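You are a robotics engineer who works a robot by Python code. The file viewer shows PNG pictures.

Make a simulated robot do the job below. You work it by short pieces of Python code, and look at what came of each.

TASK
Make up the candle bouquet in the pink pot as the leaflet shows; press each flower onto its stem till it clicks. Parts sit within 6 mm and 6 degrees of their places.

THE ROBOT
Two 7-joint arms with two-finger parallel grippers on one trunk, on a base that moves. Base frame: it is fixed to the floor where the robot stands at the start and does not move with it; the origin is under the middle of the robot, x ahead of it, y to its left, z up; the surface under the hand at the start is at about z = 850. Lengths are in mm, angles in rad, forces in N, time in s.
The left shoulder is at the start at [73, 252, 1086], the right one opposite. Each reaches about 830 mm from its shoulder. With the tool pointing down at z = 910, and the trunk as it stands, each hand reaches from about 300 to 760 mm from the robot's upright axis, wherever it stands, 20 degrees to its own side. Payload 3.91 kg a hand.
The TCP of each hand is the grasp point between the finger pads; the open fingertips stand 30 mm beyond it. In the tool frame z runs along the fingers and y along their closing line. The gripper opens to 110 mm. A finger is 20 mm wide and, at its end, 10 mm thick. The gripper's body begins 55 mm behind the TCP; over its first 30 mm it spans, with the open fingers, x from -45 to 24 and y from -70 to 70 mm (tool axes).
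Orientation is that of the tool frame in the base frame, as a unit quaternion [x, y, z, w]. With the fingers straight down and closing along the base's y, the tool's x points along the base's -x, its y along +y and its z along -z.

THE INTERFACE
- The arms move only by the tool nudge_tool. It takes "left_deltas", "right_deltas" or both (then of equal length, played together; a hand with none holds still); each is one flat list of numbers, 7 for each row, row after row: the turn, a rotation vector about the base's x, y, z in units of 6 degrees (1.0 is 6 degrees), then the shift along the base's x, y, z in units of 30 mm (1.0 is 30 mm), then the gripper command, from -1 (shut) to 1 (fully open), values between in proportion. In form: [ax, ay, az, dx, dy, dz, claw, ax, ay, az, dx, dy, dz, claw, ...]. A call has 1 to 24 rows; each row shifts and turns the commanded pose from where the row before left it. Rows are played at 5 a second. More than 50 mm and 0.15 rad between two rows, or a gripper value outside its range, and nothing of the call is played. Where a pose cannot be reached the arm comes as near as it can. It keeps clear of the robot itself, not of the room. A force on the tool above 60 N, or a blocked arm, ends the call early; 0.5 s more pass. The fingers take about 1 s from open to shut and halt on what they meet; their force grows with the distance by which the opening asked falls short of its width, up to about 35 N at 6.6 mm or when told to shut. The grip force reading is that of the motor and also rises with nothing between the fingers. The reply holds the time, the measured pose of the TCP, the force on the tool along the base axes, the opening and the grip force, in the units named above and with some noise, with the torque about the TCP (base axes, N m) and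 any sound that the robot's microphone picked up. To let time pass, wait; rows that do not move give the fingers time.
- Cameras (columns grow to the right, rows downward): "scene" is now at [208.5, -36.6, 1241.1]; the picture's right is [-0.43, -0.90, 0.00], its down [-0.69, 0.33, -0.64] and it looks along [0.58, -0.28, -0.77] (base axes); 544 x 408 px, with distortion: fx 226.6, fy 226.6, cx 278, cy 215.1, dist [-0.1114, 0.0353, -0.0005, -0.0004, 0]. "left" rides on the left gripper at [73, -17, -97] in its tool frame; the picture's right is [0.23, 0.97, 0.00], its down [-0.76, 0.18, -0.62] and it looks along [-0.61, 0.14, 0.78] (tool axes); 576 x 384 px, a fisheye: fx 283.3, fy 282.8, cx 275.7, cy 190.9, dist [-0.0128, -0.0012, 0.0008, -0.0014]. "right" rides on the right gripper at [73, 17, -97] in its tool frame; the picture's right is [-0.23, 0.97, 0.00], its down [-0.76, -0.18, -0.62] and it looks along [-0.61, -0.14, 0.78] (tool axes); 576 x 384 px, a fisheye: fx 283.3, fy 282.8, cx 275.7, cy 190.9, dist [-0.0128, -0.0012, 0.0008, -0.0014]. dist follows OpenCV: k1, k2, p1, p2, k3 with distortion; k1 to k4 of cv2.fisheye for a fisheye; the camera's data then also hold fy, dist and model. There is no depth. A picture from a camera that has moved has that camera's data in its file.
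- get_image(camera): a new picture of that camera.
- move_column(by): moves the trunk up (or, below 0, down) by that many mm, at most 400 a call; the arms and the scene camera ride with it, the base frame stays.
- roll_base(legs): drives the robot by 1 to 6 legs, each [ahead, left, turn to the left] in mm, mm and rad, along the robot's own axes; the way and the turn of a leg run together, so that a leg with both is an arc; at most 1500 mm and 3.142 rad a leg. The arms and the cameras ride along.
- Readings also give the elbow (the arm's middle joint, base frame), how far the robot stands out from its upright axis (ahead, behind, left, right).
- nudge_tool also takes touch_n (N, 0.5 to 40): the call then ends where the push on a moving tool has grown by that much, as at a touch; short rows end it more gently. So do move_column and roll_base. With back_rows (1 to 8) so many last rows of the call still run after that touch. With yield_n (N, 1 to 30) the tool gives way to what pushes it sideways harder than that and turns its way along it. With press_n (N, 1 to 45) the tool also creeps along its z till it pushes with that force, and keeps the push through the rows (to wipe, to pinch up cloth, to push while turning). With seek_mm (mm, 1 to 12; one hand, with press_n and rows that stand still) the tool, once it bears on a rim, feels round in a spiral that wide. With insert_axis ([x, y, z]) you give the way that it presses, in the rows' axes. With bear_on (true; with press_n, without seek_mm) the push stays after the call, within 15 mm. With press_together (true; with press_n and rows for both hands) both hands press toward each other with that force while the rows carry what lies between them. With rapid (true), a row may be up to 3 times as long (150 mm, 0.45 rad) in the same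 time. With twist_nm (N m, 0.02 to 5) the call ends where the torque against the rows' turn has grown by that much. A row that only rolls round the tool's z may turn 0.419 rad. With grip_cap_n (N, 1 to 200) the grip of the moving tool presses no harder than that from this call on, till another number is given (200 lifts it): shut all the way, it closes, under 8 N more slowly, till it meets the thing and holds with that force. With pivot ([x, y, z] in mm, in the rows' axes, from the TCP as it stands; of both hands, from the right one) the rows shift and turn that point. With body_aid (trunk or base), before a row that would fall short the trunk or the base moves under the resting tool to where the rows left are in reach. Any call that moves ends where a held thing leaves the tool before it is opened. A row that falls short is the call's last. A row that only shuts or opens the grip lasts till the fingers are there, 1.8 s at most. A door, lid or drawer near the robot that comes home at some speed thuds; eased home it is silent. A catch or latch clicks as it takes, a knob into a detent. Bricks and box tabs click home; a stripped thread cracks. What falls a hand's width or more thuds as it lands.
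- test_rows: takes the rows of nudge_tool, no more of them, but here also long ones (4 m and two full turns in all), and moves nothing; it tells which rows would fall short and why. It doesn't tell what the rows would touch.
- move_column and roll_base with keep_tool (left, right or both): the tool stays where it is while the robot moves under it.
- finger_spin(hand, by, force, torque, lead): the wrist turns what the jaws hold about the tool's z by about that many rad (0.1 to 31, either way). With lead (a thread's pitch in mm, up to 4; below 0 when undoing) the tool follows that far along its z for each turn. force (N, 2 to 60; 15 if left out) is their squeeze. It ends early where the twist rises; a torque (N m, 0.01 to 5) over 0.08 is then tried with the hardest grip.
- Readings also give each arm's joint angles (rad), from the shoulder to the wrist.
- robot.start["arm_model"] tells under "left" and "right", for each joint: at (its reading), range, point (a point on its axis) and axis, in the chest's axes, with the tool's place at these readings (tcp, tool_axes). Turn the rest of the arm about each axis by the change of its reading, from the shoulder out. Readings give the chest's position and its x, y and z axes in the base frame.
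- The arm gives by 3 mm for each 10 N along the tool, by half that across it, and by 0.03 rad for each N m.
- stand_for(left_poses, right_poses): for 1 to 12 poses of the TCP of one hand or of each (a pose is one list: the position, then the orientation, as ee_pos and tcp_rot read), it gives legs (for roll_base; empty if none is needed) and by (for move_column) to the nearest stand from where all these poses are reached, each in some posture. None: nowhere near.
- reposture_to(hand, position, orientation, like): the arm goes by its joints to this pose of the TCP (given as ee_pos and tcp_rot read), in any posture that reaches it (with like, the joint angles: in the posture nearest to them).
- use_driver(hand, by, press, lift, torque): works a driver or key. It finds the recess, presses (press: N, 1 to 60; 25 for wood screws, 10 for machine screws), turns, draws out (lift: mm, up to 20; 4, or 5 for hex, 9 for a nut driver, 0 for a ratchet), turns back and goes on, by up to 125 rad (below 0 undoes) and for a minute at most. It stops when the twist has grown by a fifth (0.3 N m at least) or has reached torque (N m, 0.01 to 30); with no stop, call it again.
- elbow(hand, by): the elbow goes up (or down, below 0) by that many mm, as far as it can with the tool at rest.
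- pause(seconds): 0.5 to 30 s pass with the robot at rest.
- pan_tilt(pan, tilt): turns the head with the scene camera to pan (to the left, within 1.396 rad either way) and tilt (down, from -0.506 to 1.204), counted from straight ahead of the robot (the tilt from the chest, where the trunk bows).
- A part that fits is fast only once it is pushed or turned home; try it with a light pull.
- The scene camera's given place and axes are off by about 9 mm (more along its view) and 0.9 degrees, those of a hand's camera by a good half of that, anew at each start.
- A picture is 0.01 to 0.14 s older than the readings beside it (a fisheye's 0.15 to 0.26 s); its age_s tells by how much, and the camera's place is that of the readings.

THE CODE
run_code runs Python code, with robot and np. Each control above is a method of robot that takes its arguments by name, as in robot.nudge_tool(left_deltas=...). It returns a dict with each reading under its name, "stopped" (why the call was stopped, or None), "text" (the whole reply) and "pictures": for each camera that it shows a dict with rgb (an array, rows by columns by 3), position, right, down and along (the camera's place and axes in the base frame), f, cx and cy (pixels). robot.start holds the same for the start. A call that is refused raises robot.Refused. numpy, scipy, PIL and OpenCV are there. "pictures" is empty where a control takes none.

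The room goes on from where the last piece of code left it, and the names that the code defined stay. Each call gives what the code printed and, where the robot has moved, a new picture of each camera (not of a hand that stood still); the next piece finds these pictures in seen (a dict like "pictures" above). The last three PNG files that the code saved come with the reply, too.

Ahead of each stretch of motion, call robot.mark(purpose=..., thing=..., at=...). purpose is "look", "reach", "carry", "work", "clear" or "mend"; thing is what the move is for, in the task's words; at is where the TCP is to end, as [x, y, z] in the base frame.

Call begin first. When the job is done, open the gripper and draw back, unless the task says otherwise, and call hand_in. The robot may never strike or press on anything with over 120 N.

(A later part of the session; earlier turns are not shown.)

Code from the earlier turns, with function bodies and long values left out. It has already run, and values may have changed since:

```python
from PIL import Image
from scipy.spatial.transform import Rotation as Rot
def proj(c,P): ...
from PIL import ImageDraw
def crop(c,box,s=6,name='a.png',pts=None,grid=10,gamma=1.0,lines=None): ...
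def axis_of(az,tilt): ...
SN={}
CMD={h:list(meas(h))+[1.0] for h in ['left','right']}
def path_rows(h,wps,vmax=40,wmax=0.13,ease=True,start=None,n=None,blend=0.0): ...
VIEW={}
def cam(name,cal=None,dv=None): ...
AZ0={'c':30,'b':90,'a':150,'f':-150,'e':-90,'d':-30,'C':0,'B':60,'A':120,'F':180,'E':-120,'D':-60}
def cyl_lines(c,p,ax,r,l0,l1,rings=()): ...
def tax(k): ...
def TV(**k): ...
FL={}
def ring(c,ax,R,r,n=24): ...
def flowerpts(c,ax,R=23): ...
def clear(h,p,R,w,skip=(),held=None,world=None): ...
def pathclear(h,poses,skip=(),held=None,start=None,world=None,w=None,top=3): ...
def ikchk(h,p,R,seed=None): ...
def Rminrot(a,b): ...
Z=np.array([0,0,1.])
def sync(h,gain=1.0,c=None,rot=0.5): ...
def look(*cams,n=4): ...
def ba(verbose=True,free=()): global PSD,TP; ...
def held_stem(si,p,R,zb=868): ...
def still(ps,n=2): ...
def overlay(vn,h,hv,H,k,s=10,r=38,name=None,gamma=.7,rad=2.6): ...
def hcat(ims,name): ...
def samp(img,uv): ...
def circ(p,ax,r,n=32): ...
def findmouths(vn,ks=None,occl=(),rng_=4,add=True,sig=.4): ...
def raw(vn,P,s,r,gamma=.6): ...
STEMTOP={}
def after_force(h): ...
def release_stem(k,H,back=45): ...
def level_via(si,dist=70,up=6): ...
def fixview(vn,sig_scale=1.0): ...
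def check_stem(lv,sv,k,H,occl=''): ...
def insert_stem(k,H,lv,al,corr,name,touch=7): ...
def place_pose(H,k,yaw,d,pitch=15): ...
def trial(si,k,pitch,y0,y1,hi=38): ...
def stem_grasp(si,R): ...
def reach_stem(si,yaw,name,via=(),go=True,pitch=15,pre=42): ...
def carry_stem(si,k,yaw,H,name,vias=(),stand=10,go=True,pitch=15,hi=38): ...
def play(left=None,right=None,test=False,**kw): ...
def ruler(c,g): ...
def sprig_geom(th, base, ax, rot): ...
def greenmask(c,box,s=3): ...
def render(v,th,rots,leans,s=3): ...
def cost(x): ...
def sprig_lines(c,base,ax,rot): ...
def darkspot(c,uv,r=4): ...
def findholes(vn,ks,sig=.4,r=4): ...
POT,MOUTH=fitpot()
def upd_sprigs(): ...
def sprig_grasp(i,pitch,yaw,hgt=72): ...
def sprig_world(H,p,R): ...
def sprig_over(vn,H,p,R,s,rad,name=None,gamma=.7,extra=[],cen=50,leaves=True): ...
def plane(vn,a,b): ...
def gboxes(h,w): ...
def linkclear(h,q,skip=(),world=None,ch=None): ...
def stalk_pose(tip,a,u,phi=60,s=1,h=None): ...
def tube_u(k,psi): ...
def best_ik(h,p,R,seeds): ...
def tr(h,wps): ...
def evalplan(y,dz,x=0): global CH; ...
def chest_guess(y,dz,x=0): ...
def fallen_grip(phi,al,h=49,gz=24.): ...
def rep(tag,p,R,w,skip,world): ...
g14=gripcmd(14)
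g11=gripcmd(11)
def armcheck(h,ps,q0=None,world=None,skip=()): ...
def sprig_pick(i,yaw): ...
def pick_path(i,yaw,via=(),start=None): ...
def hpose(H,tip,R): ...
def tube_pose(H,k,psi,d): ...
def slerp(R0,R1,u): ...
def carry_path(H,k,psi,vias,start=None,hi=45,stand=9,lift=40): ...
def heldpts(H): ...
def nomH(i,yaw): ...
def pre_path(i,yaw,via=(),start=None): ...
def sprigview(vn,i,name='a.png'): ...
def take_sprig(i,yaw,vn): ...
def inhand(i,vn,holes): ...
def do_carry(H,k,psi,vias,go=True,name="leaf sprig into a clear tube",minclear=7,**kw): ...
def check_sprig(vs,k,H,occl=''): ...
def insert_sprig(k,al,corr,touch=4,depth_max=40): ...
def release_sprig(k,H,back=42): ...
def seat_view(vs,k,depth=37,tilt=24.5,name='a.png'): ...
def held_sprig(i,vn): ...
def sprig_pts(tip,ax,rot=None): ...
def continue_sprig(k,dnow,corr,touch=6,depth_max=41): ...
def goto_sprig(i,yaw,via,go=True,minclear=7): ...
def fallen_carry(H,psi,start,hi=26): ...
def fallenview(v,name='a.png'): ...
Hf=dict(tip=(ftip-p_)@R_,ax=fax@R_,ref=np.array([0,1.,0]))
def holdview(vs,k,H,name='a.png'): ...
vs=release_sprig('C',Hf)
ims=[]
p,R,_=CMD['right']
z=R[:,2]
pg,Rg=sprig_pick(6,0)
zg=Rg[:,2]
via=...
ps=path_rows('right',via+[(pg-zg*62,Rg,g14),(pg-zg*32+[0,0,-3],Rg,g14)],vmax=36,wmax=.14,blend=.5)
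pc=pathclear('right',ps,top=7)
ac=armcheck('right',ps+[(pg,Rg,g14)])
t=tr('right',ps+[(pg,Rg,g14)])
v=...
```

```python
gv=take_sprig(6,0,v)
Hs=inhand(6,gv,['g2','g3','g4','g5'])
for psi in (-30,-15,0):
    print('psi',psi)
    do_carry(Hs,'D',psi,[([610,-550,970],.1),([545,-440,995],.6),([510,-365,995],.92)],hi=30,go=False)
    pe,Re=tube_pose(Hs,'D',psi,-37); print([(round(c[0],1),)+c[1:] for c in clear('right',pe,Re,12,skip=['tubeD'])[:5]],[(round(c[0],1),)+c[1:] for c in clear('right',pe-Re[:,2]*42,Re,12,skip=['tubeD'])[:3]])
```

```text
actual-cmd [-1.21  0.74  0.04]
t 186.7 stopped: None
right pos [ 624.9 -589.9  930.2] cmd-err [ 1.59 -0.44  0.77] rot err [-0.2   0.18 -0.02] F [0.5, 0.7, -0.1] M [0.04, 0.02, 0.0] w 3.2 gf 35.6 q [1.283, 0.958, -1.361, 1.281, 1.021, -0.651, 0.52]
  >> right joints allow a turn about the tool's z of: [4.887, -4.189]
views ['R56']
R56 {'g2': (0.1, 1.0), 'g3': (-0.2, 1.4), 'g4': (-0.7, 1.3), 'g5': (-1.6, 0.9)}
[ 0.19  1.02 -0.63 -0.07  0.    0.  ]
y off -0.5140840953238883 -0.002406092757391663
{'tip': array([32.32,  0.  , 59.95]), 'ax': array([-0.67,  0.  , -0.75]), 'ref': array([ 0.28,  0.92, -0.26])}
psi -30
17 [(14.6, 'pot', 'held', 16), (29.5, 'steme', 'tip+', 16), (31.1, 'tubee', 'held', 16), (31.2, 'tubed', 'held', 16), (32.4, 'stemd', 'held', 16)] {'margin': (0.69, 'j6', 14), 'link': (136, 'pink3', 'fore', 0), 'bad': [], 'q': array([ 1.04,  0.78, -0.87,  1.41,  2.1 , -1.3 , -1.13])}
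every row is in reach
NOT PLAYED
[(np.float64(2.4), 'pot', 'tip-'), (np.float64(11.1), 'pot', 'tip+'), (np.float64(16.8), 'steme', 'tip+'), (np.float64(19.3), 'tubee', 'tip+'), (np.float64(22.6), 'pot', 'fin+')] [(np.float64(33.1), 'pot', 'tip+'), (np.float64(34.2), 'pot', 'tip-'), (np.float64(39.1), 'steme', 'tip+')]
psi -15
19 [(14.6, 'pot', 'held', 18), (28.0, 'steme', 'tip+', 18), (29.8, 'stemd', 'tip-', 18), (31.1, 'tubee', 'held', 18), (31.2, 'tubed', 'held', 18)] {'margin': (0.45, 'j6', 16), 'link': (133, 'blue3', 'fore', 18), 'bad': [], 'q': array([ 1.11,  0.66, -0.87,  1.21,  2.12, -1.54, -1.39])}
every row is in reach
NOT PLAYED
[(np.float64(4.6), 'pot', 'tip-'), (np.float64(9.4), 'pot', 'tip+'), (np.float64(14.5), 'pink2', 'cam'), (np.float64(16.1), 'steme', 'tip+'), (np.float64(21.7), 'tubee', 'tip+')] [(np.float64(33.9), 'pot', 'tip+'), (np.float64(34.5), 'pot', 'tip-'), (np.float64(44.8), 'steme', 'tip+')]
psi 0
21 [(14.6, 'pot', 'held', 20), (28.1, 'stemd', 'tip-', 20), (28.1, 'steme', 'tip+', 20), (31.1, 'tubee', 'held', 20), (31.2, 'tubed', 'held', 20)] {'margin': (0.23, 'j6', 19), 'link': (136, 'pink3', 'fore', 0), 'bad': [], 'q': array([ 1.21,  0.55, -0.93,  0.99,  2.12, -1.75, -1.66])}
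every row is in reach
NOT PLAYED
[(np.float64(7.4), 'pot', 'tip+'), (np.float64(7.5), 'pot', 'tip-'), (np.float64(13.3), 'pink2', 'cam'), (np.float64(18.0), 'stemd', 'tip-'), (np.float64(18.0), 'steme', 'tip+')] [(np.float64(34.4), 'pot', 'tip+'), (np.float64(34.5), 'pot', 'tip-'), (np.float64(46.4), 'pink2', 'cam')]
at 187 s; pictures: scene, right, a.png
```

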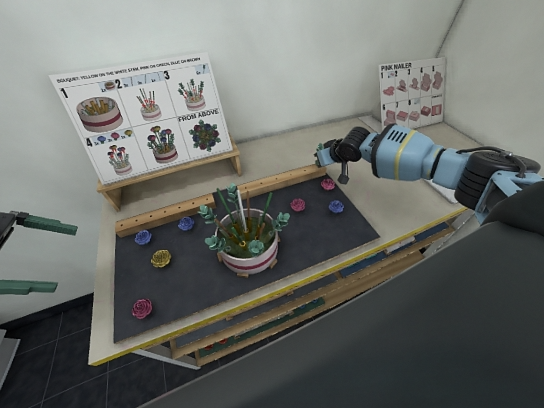

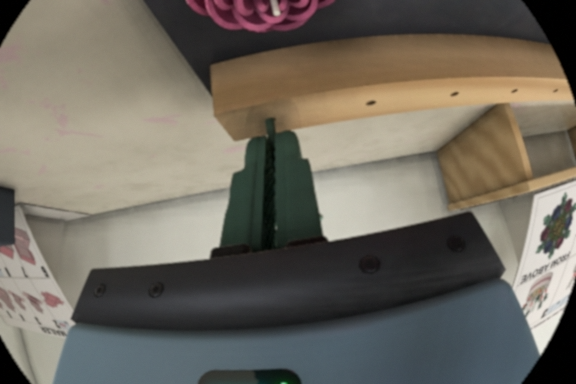

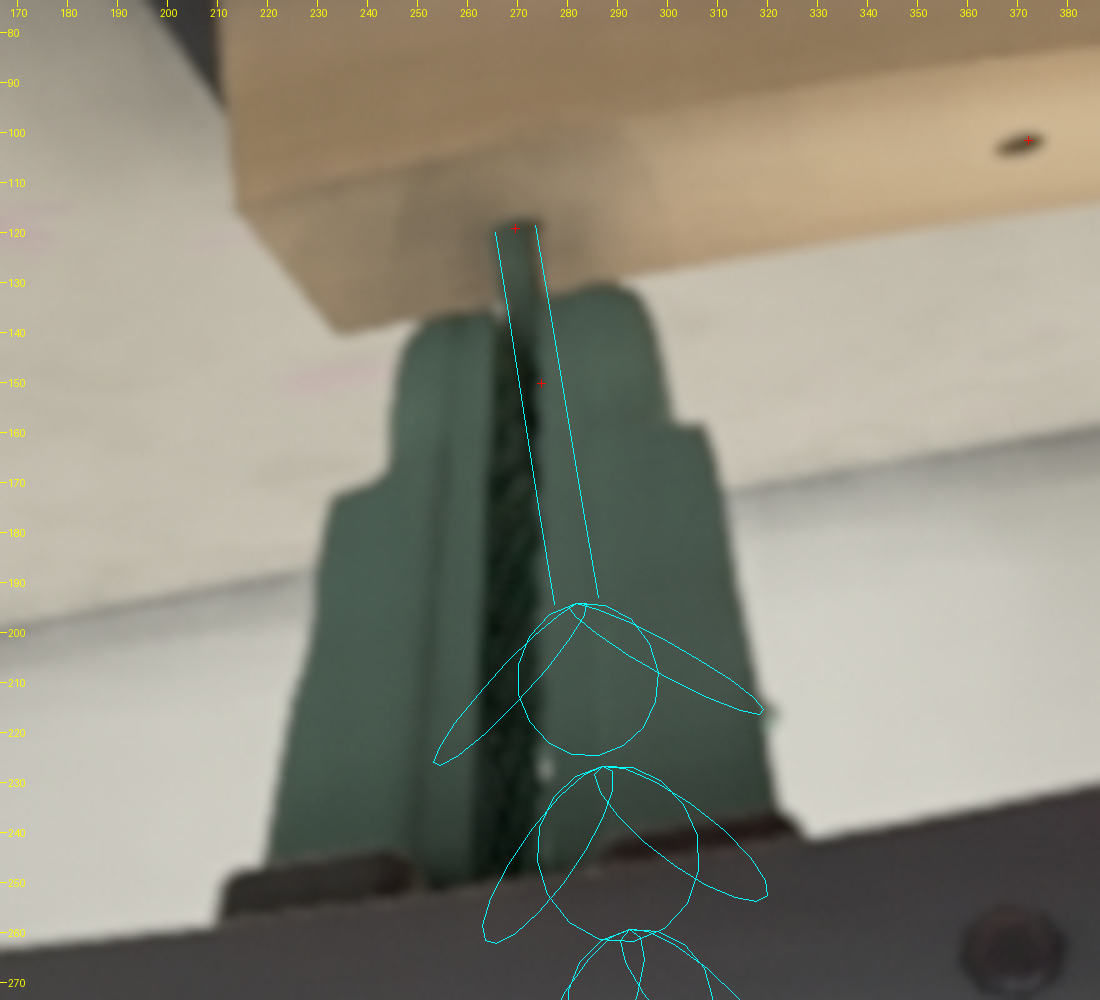

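```python
vs=do_carry(Hs,'D',-30,[([610,-550,970],.1),([545,-440,995],.6),([510,-365,995],.92)],hi=30)
if vs: al,lat=check_sprig(vs,'D',Hs)
```

```text
17 [(14.6, 'pot', 'held', 16), (29.5, 'steme', 'tip+', 16), (31.1, 'tubee', 'held', 16), (31.2, 'tubed', 'held', 16), (32.4, 'stemd', 'held', 16)] {'margin': (0.69, 'j6', 14), 'link': (136, 'pink3', 'fore', 0), 'bad': [], 'q': array([ 1.04,  0.78, -0.87,  1.41,  2.1 , -1.3 , -1.13])}
every row is in reach
t 190.6 stopped: None
right pos [ 490.1 -344.9 1011. ] cmd-err [-1.05 -2.24  1.37] rot err [-0.15 -0.04  0.11] F [0.2, 0.4, -0.3] M [-0.01, 0.03, -0.02] w 3.5 gf 34.6 q [1.182, 0.845, -1.114, 1.419, 2.258, -1.199, -1.204]
  >> right joints allow a turn about the tool's z of: [4.538, -1.92]
[222.6, -630.4, 1125.7] [(144.53353619544623, 'blue3', 'fore'), (148.21018358934836, 'steme', 'fore')]
views ['R57', 'L57', 'S57']
R57 shift [-0.5  0. ] {'D': (-0.5, -0.2)}
dv [-0.2   0.08  0.22  0.    0.    0.  ]
along 10.555333285175141 lateral [-1.03 -1.77 -0.44] in tool [ 1.4   0.92 -1.25] axis err deg [ 0.13 -0.07 -0.05]
at 191 s; pictures: scene, right, a.png
```

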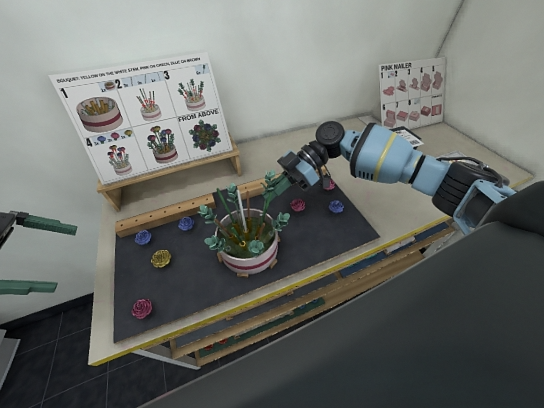

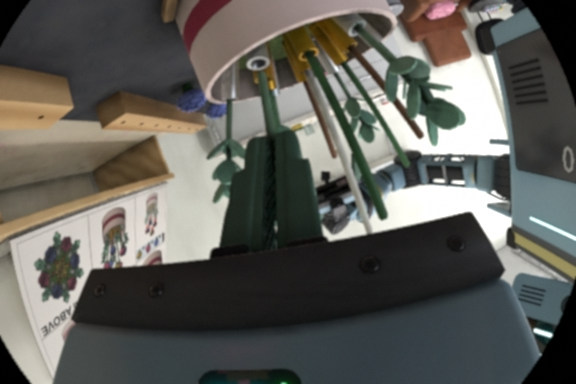

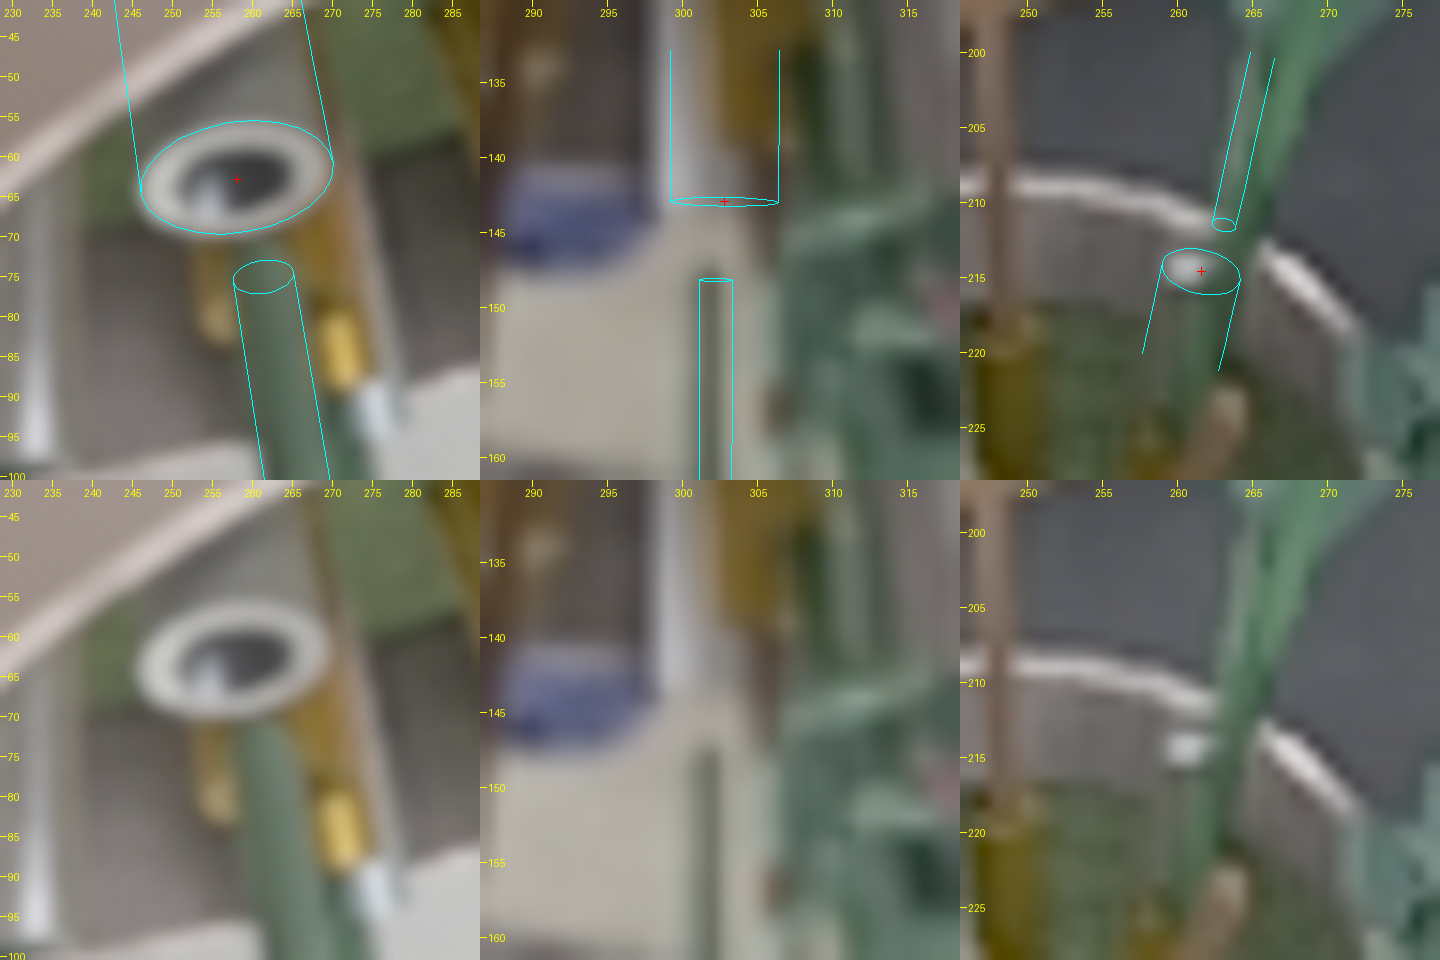

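```python
dep,r=insert_sprig('D',al,-lat*0.85,touch=5)
```

```text
t 193.8 stopped: stopped in row 10 (right hand): the force on the tool changed by as much as was asked; the commanded pose now lies on the row's line, as far along as the tool got
right pos [ 483.3 -328.6  968. ] cmd-err [ 0.08 -4.2   4.88] rot err [ 0.08  0.01 -0.16] F [0.7, -0.6, -0.4] M [0.11, -0.01, -0.02] w 3.5 gf 35.2 q [1.103, 0.803, -1.112, 1.401, 2.225, -1.147, -1.253]
  >> right joints allow a turn about the tool's z of: [4.538, -1.745]
  >> stopped in row 10 (right hand): the force on the tool changed by as much as was asked; the commanded pose now lies on the row's line, as far along as the tool got
  (re-synced right )
depth 35.531702550696764
at 194 s; pictures: scene, right
```

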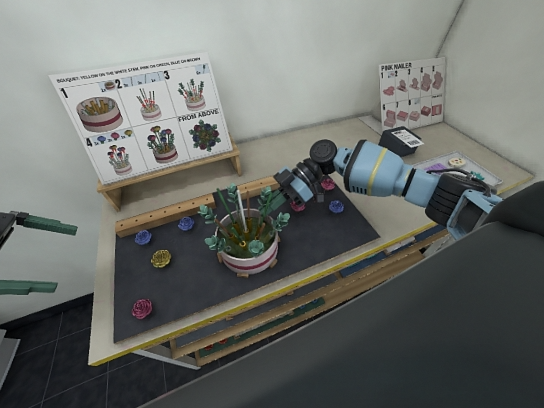

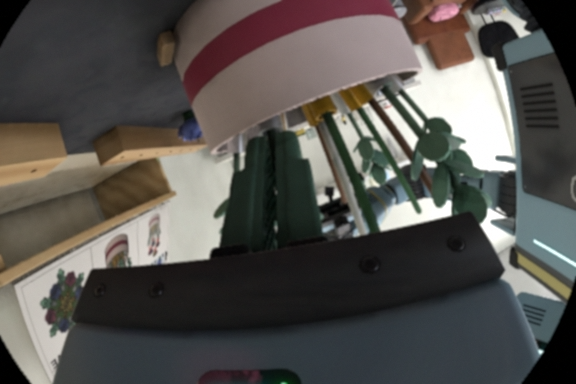

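```python
vs=release_sprig('D',Hs); seat_view(vs,'D',36)
```

```text
t 195.8 stopped: None
right pos [ 488.6 -364.2  987.2] cmd-err [ 1.54  1.2  -0.71] rot err [ 0.2   0.04 -0.06] F [-0.5, -0.7, 0.7] M [-0.02, 0.0, 0.0] w 11.0 gf 0.1 q [1.119, 0.852, -1.072, 1.374, 2.255, -1.232, -1.272]
  >> right joints allow a turn about the tool's z of: [4.538, -1.745]
views ['R58', 'L58', 'S58']
at 196 s; pictures: scene, right, a.png
```

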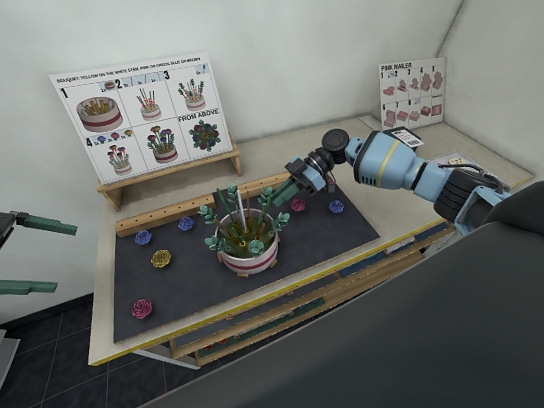

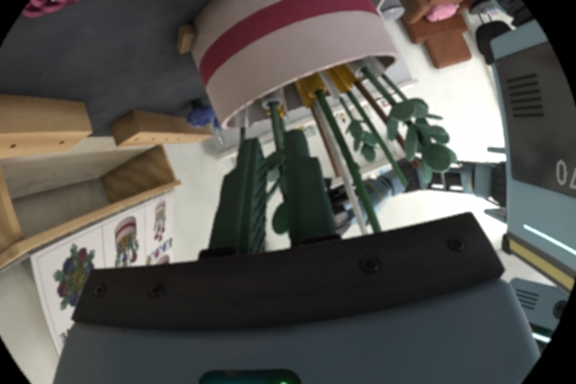

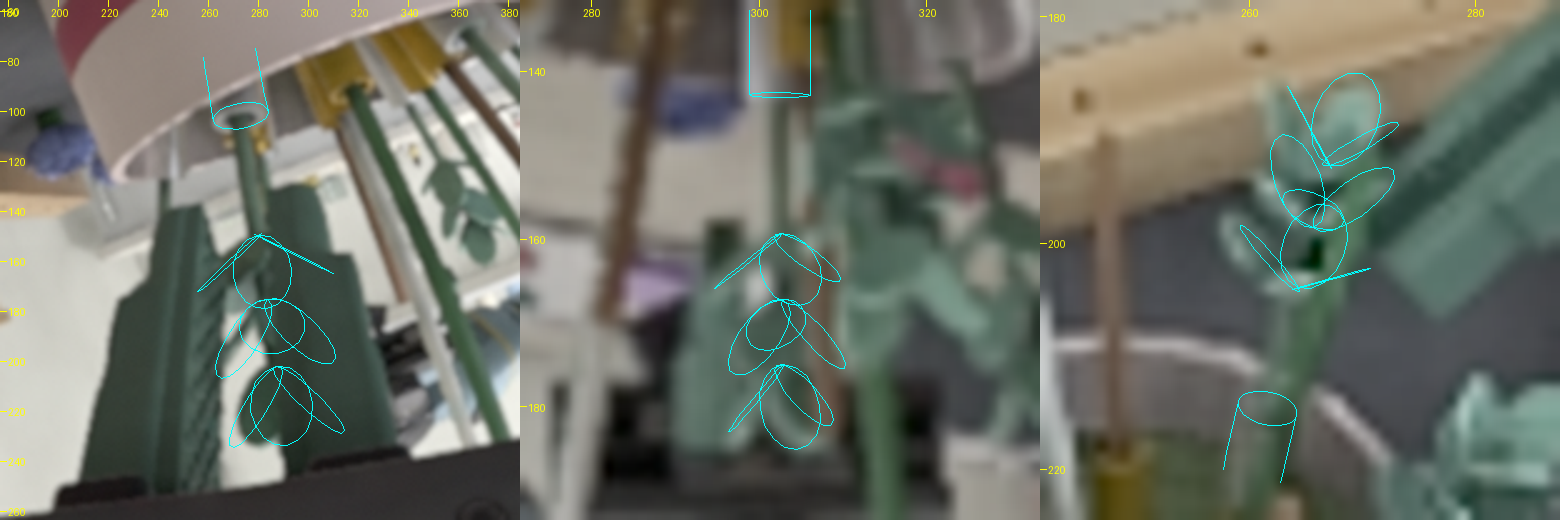

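```python
print(list(VIEW.keys()))
def vis(P,mind=0,maxd=420,m=12):
    out=[]
    for n in VIEW:
        if n not in SN: continue
        c=cam(n); d=P-c['position']; D=np.linalg.norm(d)
        if d@c['along']<0.25*D or D>maxd: continue
        u=proj(c,P)[0]; hgt,wd=c['rgb'].shape[:2]
        if not(m<u[0]<wd-m and m<u[1]<hgt-m): continue
        if n[0]!='S' and (u[1]>235 and 60<u[0]<510 or np.hypot(u[0]-276,u[1]-191)>300): continue
        out.append((round(D),n,round(np.degrees(np.arcsin(-d[2]/D))),u.round()))
    return sorted(out,key=lambda x:x[0])
for k in FL: print(k,[(a,b,c) for a,b,c,d in vis(FL[k])][:14])
```

```text
['S0', 'L0', 'R0', 'S1', 'L1', 'R1', 'S2', 'L2', 'L3', 'S3', 'L4', 'S4', 'L5', 'S5', 'R5', 'L6', 'S6', 'L7', 'S7', 'L8', 'L9', 'S9', 'L10', 'L11', 'L12', 'S12', 'L13', 'L14', 'L15', 'S15', 'L16', 'L17', 'L18', 'S18', 'L19', 'L20', 'L21', 'S21', 'L22', 'L23', 'L24', 'S24', 'L25', 'S25', 'R25', 'L26', 'R26', 'S26', 'R27', 'L27', 'S27', 'R28', 'L28', 'S28', 'R29', 'L29', 'S29', 'R30', 'L30', 'S30', 'R31', 'L31', 'S31', 'R32', 'R33', 'R34', 'L34', 'S34', 'R35', 'L35', 'R36', 'L36', 'S36', 'R37', 'R38', 'R39', 'L39', 'S39', 'R40', 'L40', 'S40', 'R41', 'L41', 'S41', 'R42', 'R43', 'R44', 'L44', 'S44', 'R45', 'L45', 'S45', 'R46', 'R47', 'R48', 'L48', 'S48', 'R49', 'L49', 'S49', 'R50', 'L50', 'S50', 'R51', 'L51', 'S51', 'R52', 'L52', 'S52', 'R53', 'L53', 'S53', 'R54', 'L54', 'S54', 'R55', 'R56', 'R57', 'L57', 'S57', 'R58', 'L58', 'S58']
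blue1 [(199, 'L20', 66), (224, 'L17', 57), (245, 'L4', 49), (323, 'L31', 38), (323, 'L40', 39), (324, 'L35', 38), (324, 'L36', 38), (324, 'L39', 38), (324, 'L41', 38), (324, 'L45', 38), (324, 'L49', 38), (324, 'L50', 38), (324, 'L51', 38), (324, 'L52', 38)]
blue2 [(213, 'R35', 25), (229, 'R34', 35), (243, 'R36', 29), (282, 'R51', 17), (299, 'R53', 33), (308, 'L24', 46), (308, 'R50', 21), (315, 'R52', 37), (317, 'L25', 47), (330, 'R54', 28), (332, 'L18', 60), (334, 'R40', 17), (337, 'L19', 61), (339, 'R39', 19)]
yel [(276, 'L25', 57), (276, 'R40', 22), (281, 'R39', 23), (297, 'R41', 19), (327, 'L31', 38), (327, 'L40', 39), (328, 'L35', 38), (328, 'L39', 38), (328, 'L41', 38), (329, 'L34', 38), (329, 'L36', 38), (329, 'L44', 39), (329, 'L45', 38), (329, 'L48', 39)]
pink1 [(360, 'L22', 47), (364, 'L0', 75), (398, 'S0', 62)]
pink2 [(320, 'L6', 48), (327, 'L12', 55), (329, 'L13', 55), (350, 'L5', 53), (350, 'L7', 53), (380, 'L9', 37), (382, 'L10', 38), (389, 'R35', 13), (397, 'R40', 15), (402, 'L18', 46), (404, 'R39', 16), (406, 'L19', 47), (412, 'L15', 48), (412, 'R34', 18)]
blue3 [(356, 'L6', 42), (379, 'L5', 47), (379, 'L7', 48), (382, 'L12', 44), (383, 'L13', 45), (417, 'L9', 33), (418, 'L10', 34)]
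pink3 [(86, 'R47', 43), (112, 'R46', 45), (128, 'R42', 41), (374, 'R26', 59), (417, 'L6', 35)]
at 196 s; pictures: none, as the robot has not moved
```

```python
def fcrop(n,P,mm=40,px=380,lines=None,pts=None,gamma=.7,grid=10):
    c=cam(n); rr=max(6,int(round(mm*c['f']/np.linalg.norm(P-c['position'])))); u=np.round(proj(c,P)[0]).astype(int)
    im=crop(c,(u[0]-rr,u[1]-rr,u[0]+rr,u[1]+rr),px/(2*rr),None,gamma=gamma,lines=lines(c) if lines else None,pts=proj(c,np.atleast_2d(P if pts is None else pts)),grid=grid).resize((px,px))
    ImageDraw.Draw(im).text((px-40,px-14),n,fill=(255,255,255)); return im
def sheet(ims,name='a.png',cols=5):
    ims=[np.array(i) for i in ims]
    while len(ims)%cols: ims.append(np.zeros_like(ims[0]))
    Image.fromarray(np.vstack([np.hstack(ims[i:i+cols]) for i in range(0,len(ims),cols)])).save(name)
sheet([fcrop(n,FL['blue2']) for n in ['R35','R34','R51','R53','R58']]+[fcrop(n,FL['yel']) for n in ['L25','R40','R41','R53','L58']]+[fcrop(n,FL['pink1']) for n in ['R44','R45']]+[fcrop(n,FL['pink3']) for n in ['R47','R46','R42']],'a.png')
sheet([fcrop(n,FL['blue1']) for n in ['L20','L17','L4','L58','R53']]+[fcrop(n,FL['pink2']) for n in ['R50','R49','R58','R35','S49']]+[fcrop(n,FL['blue3']) for n in ['L6','L12','S49','R42','R26']],'b.png')
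```

```text
at 196 s; pictures: a.png, b.png
```

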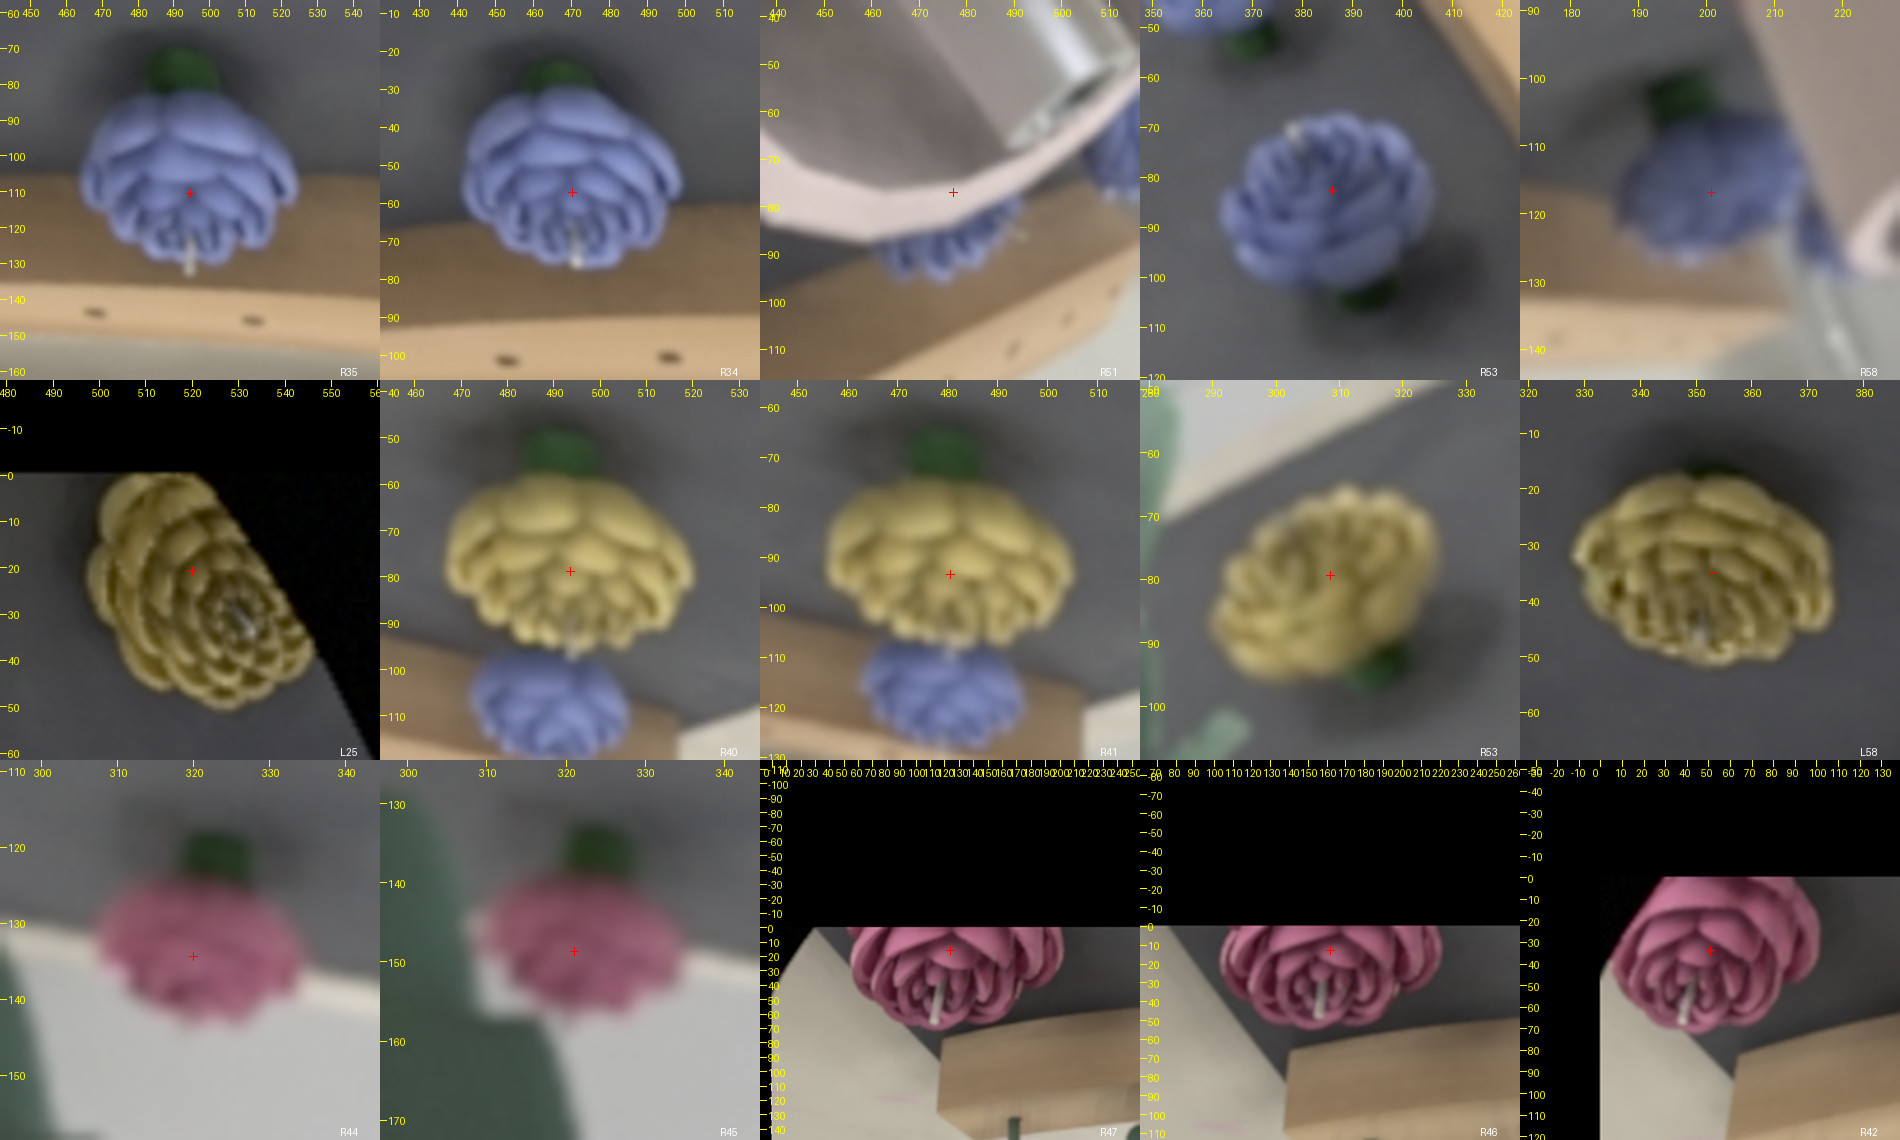

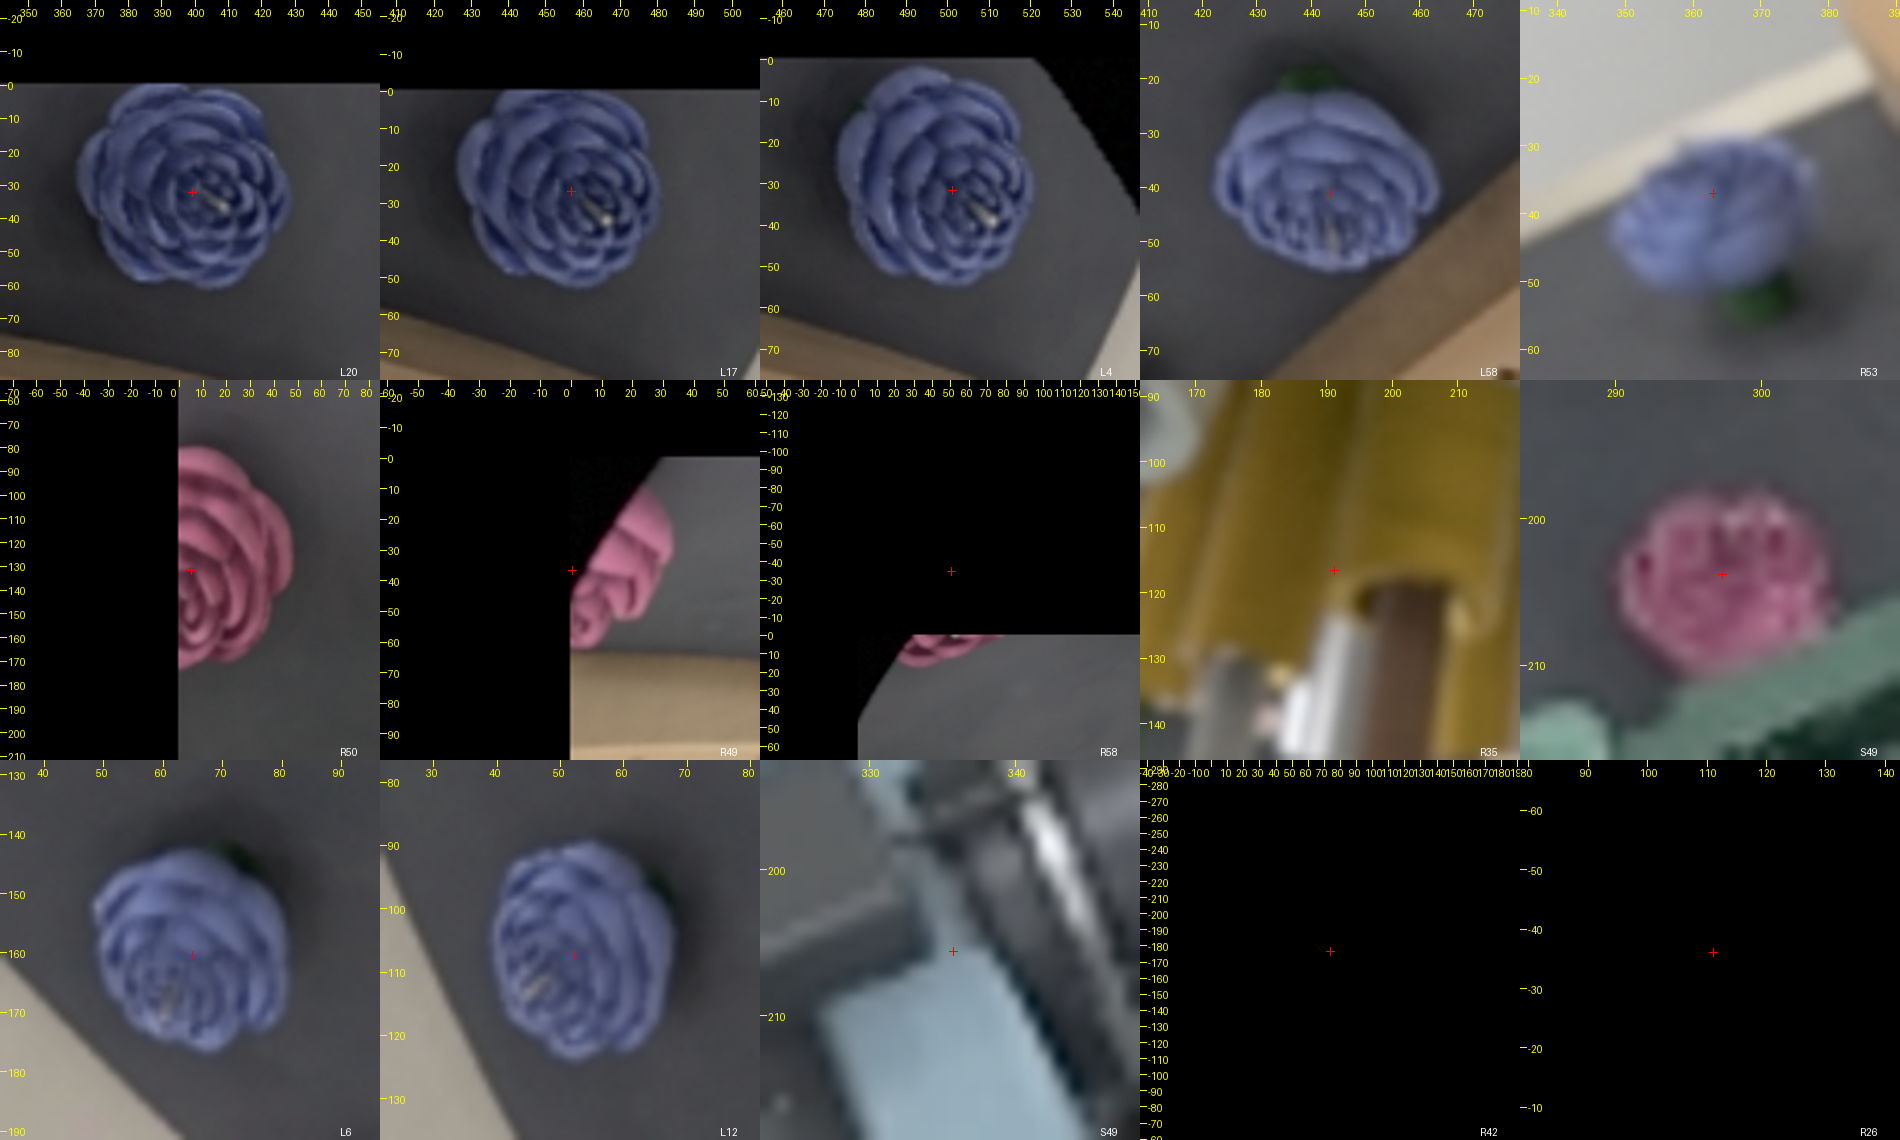

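```python
WK={}
for k,o in dict(blue2=dict(R35=(494.5,131.8),R34=(471,76),R53=(378,70.5),R51=(491.5,86.5)),blue1=dict(L20=(408.7,36.5),L17=(465.6,34.5),L4=(510,38),L58=(444,51.5)),yel=dict(R40=(494.5,97),R41=(481,109.5),L58=(351,47),L25=(332,34)),pink3=dict(R47=(113,64),R46=(157,53),R42=(37,63)),blue3=dict(L6=(60.3,170.5),L12=(43,114))).items():
    X,e=TV(**o); WK[k]=X; print(k,X,e)
def circ(c,P,ax,r,n=40):
    ax=np.array(ax,float); a=np.cross(ax,[1,0,0.]); a/=np.linalg.norm(a); b=np.cross(ax,a); t=np.linspace(0,2*np.pi,n)
    return proj(c,P+r*(np.cos(t)[:,None]*a+np.sin(t)[:,None]*b))
def prof(P,pr,ax=Z): return lambda c:[circ(c,P+np.array(ax)*h,ax,r) for h,r in pr]
pr=[(0,7.5),(10,7.5),(22,23)]
b2=np.r_[WK['blue2'][:2],864]; ye=np.r_[WK['yel'][:2],864]; p3=np.r_[WK['pink3'][:2],864]; b1=np.r_[WK['blue1'][:2],864]
sheet([fcrop(n,b2+Z*20,lines=prof(b2,pr),pts=WK['blue2'],px=480) for n in ['R35','R34','R53','R58']]+[fcrop(n,ye+Z*20,lines=prof(ye,[(0,7.5),(10,7.5),(22,26)]),pts=WK['yel'],px=480) for n in ['R40','R41','R53','L58']]+[fcrop(n,p3+Z*24,lines=prof(p3,pr),pts=WK['pink3'],px=480) for n in ['R42','R46']]+[fcrop(n,b1+Z*20,lines=prof(b1,pr),pts=WK['blue1'],px=480) for n in ['L20','L58']],'a.png',4)
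```

```text
blue2 [ 591.63 -102.68  905.92] [0.51 0.94 0.34 0.31]
blue1 [596.07  23.25 904.83] [1.41 0.88 1.28 0.33]
yel [462.98 -71.79 920.63] [ 42.52  41.08  51.68 131.43]
pink3 [ 549.59 -570.59  908.61] [1.79 6.21 4.72]
blue3 [ 456.4  -538.01  907.8 ] [0.91 0.85]
at 196 s; pictures: a.png
```

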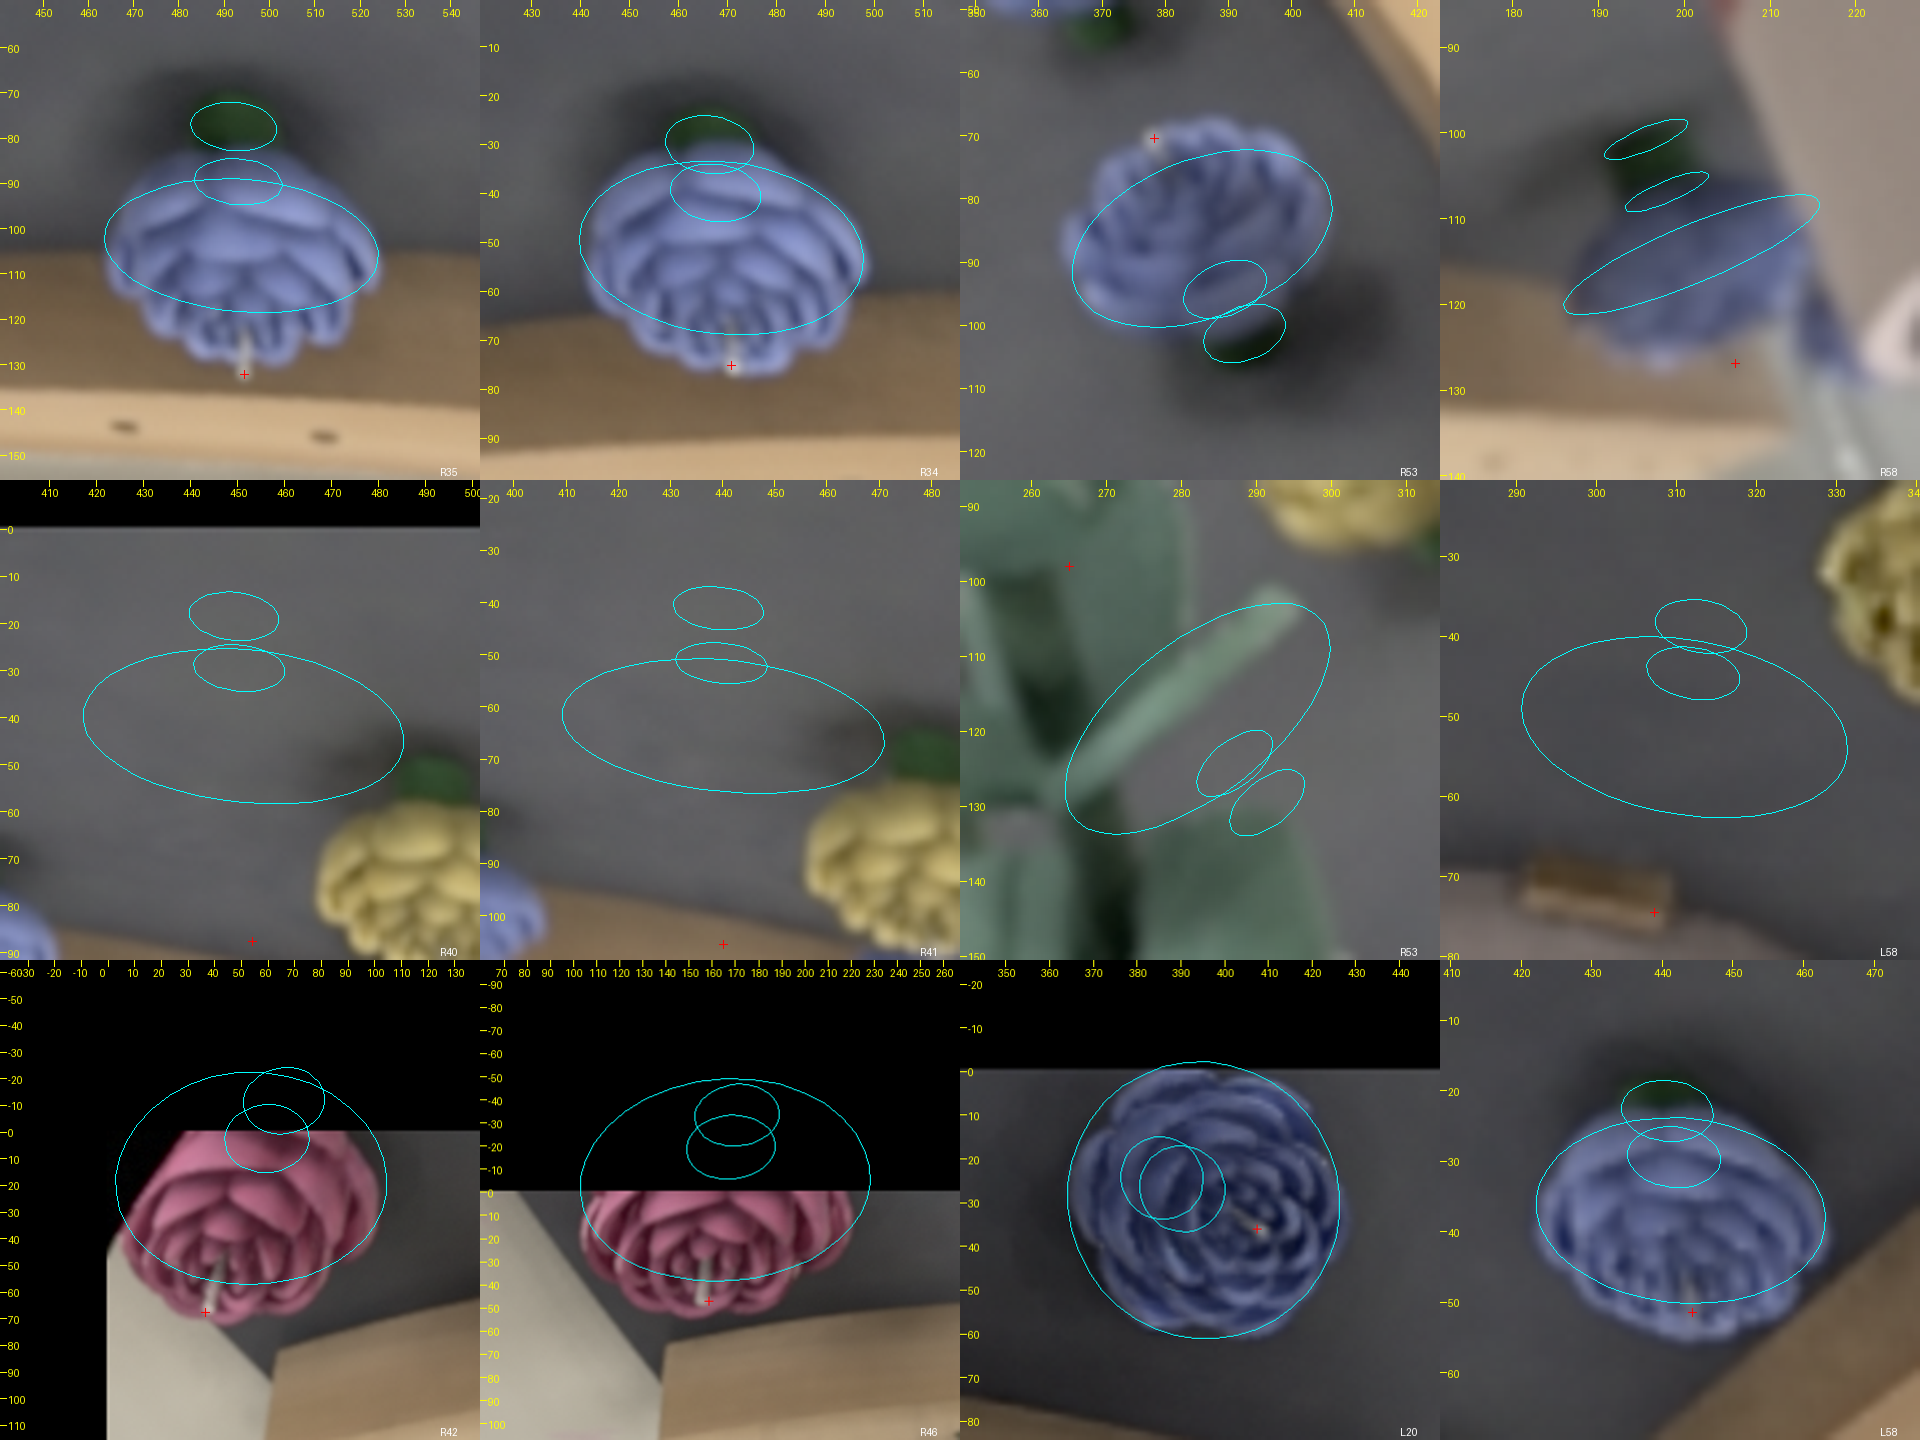

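```python
print(TV(R40=(494.5,97),R41=(481,109.5),L58=(351,47),L25=(532,34)))
print(STEMTOP)
OUT=dict(o=138.3,a=110.5,c=110.5,e=110.5,b=80.5,d=80.5,f=80.5)
def stem_pred(k,lean=1.8):
    if k=='o': ax=axis_of(180,1.2)
    else: ax=axis_of(AZ0[k]+POT[3],14.7+lean)
    piv=MOUTH[k]-tax(k)*18
    return piv+ax*(OUT[k]+18),ax
TOP={k:stem_pred(k)[0] for k in OUT}
vws=['S58','L58','R44','R45','R48','R49','R52','R53','R54','R57','R58']
def toptiles(ks,vws,name):
    ims=[]
    for k in ks:
        for n in vws:
            c=cam(n); ax=TOP[k]-(MOUTH[k]-tax(k)*18); ax/=np.linalg.norm(ax)
            ims.append(fcrop(n,TOP[k],mm=14,px=174,lines=lambda c:cyl_lines(c,TOP[k],ax,2.75,-14,0,[(0,2.75)]),grid=0))
    sheet(ims,name,len(vws))
toptiles('oabcdef',vws,'a.png')
```

```text
(array([505.31, -15.22, 905.55]), array([1.26, 1.82, 1.81, 4.34]))
{'e': array([ 448.59, -313.09, 1053.07]), 'f': array([ 397.94, -273.88, 1025.14]), 'd': array([ 499.16, -278.18, 1024.54]), 'o': array([ 451.25, -246.21, 1085.54]), 'c': array([ 509.14, -215.23, 1052.26]), 'a': array([ 391.65, -210.6 , 1053.36]), 'b': array([ 451.21, -187.25, 1023.55])}
at 196 s; pictures: a.png
```

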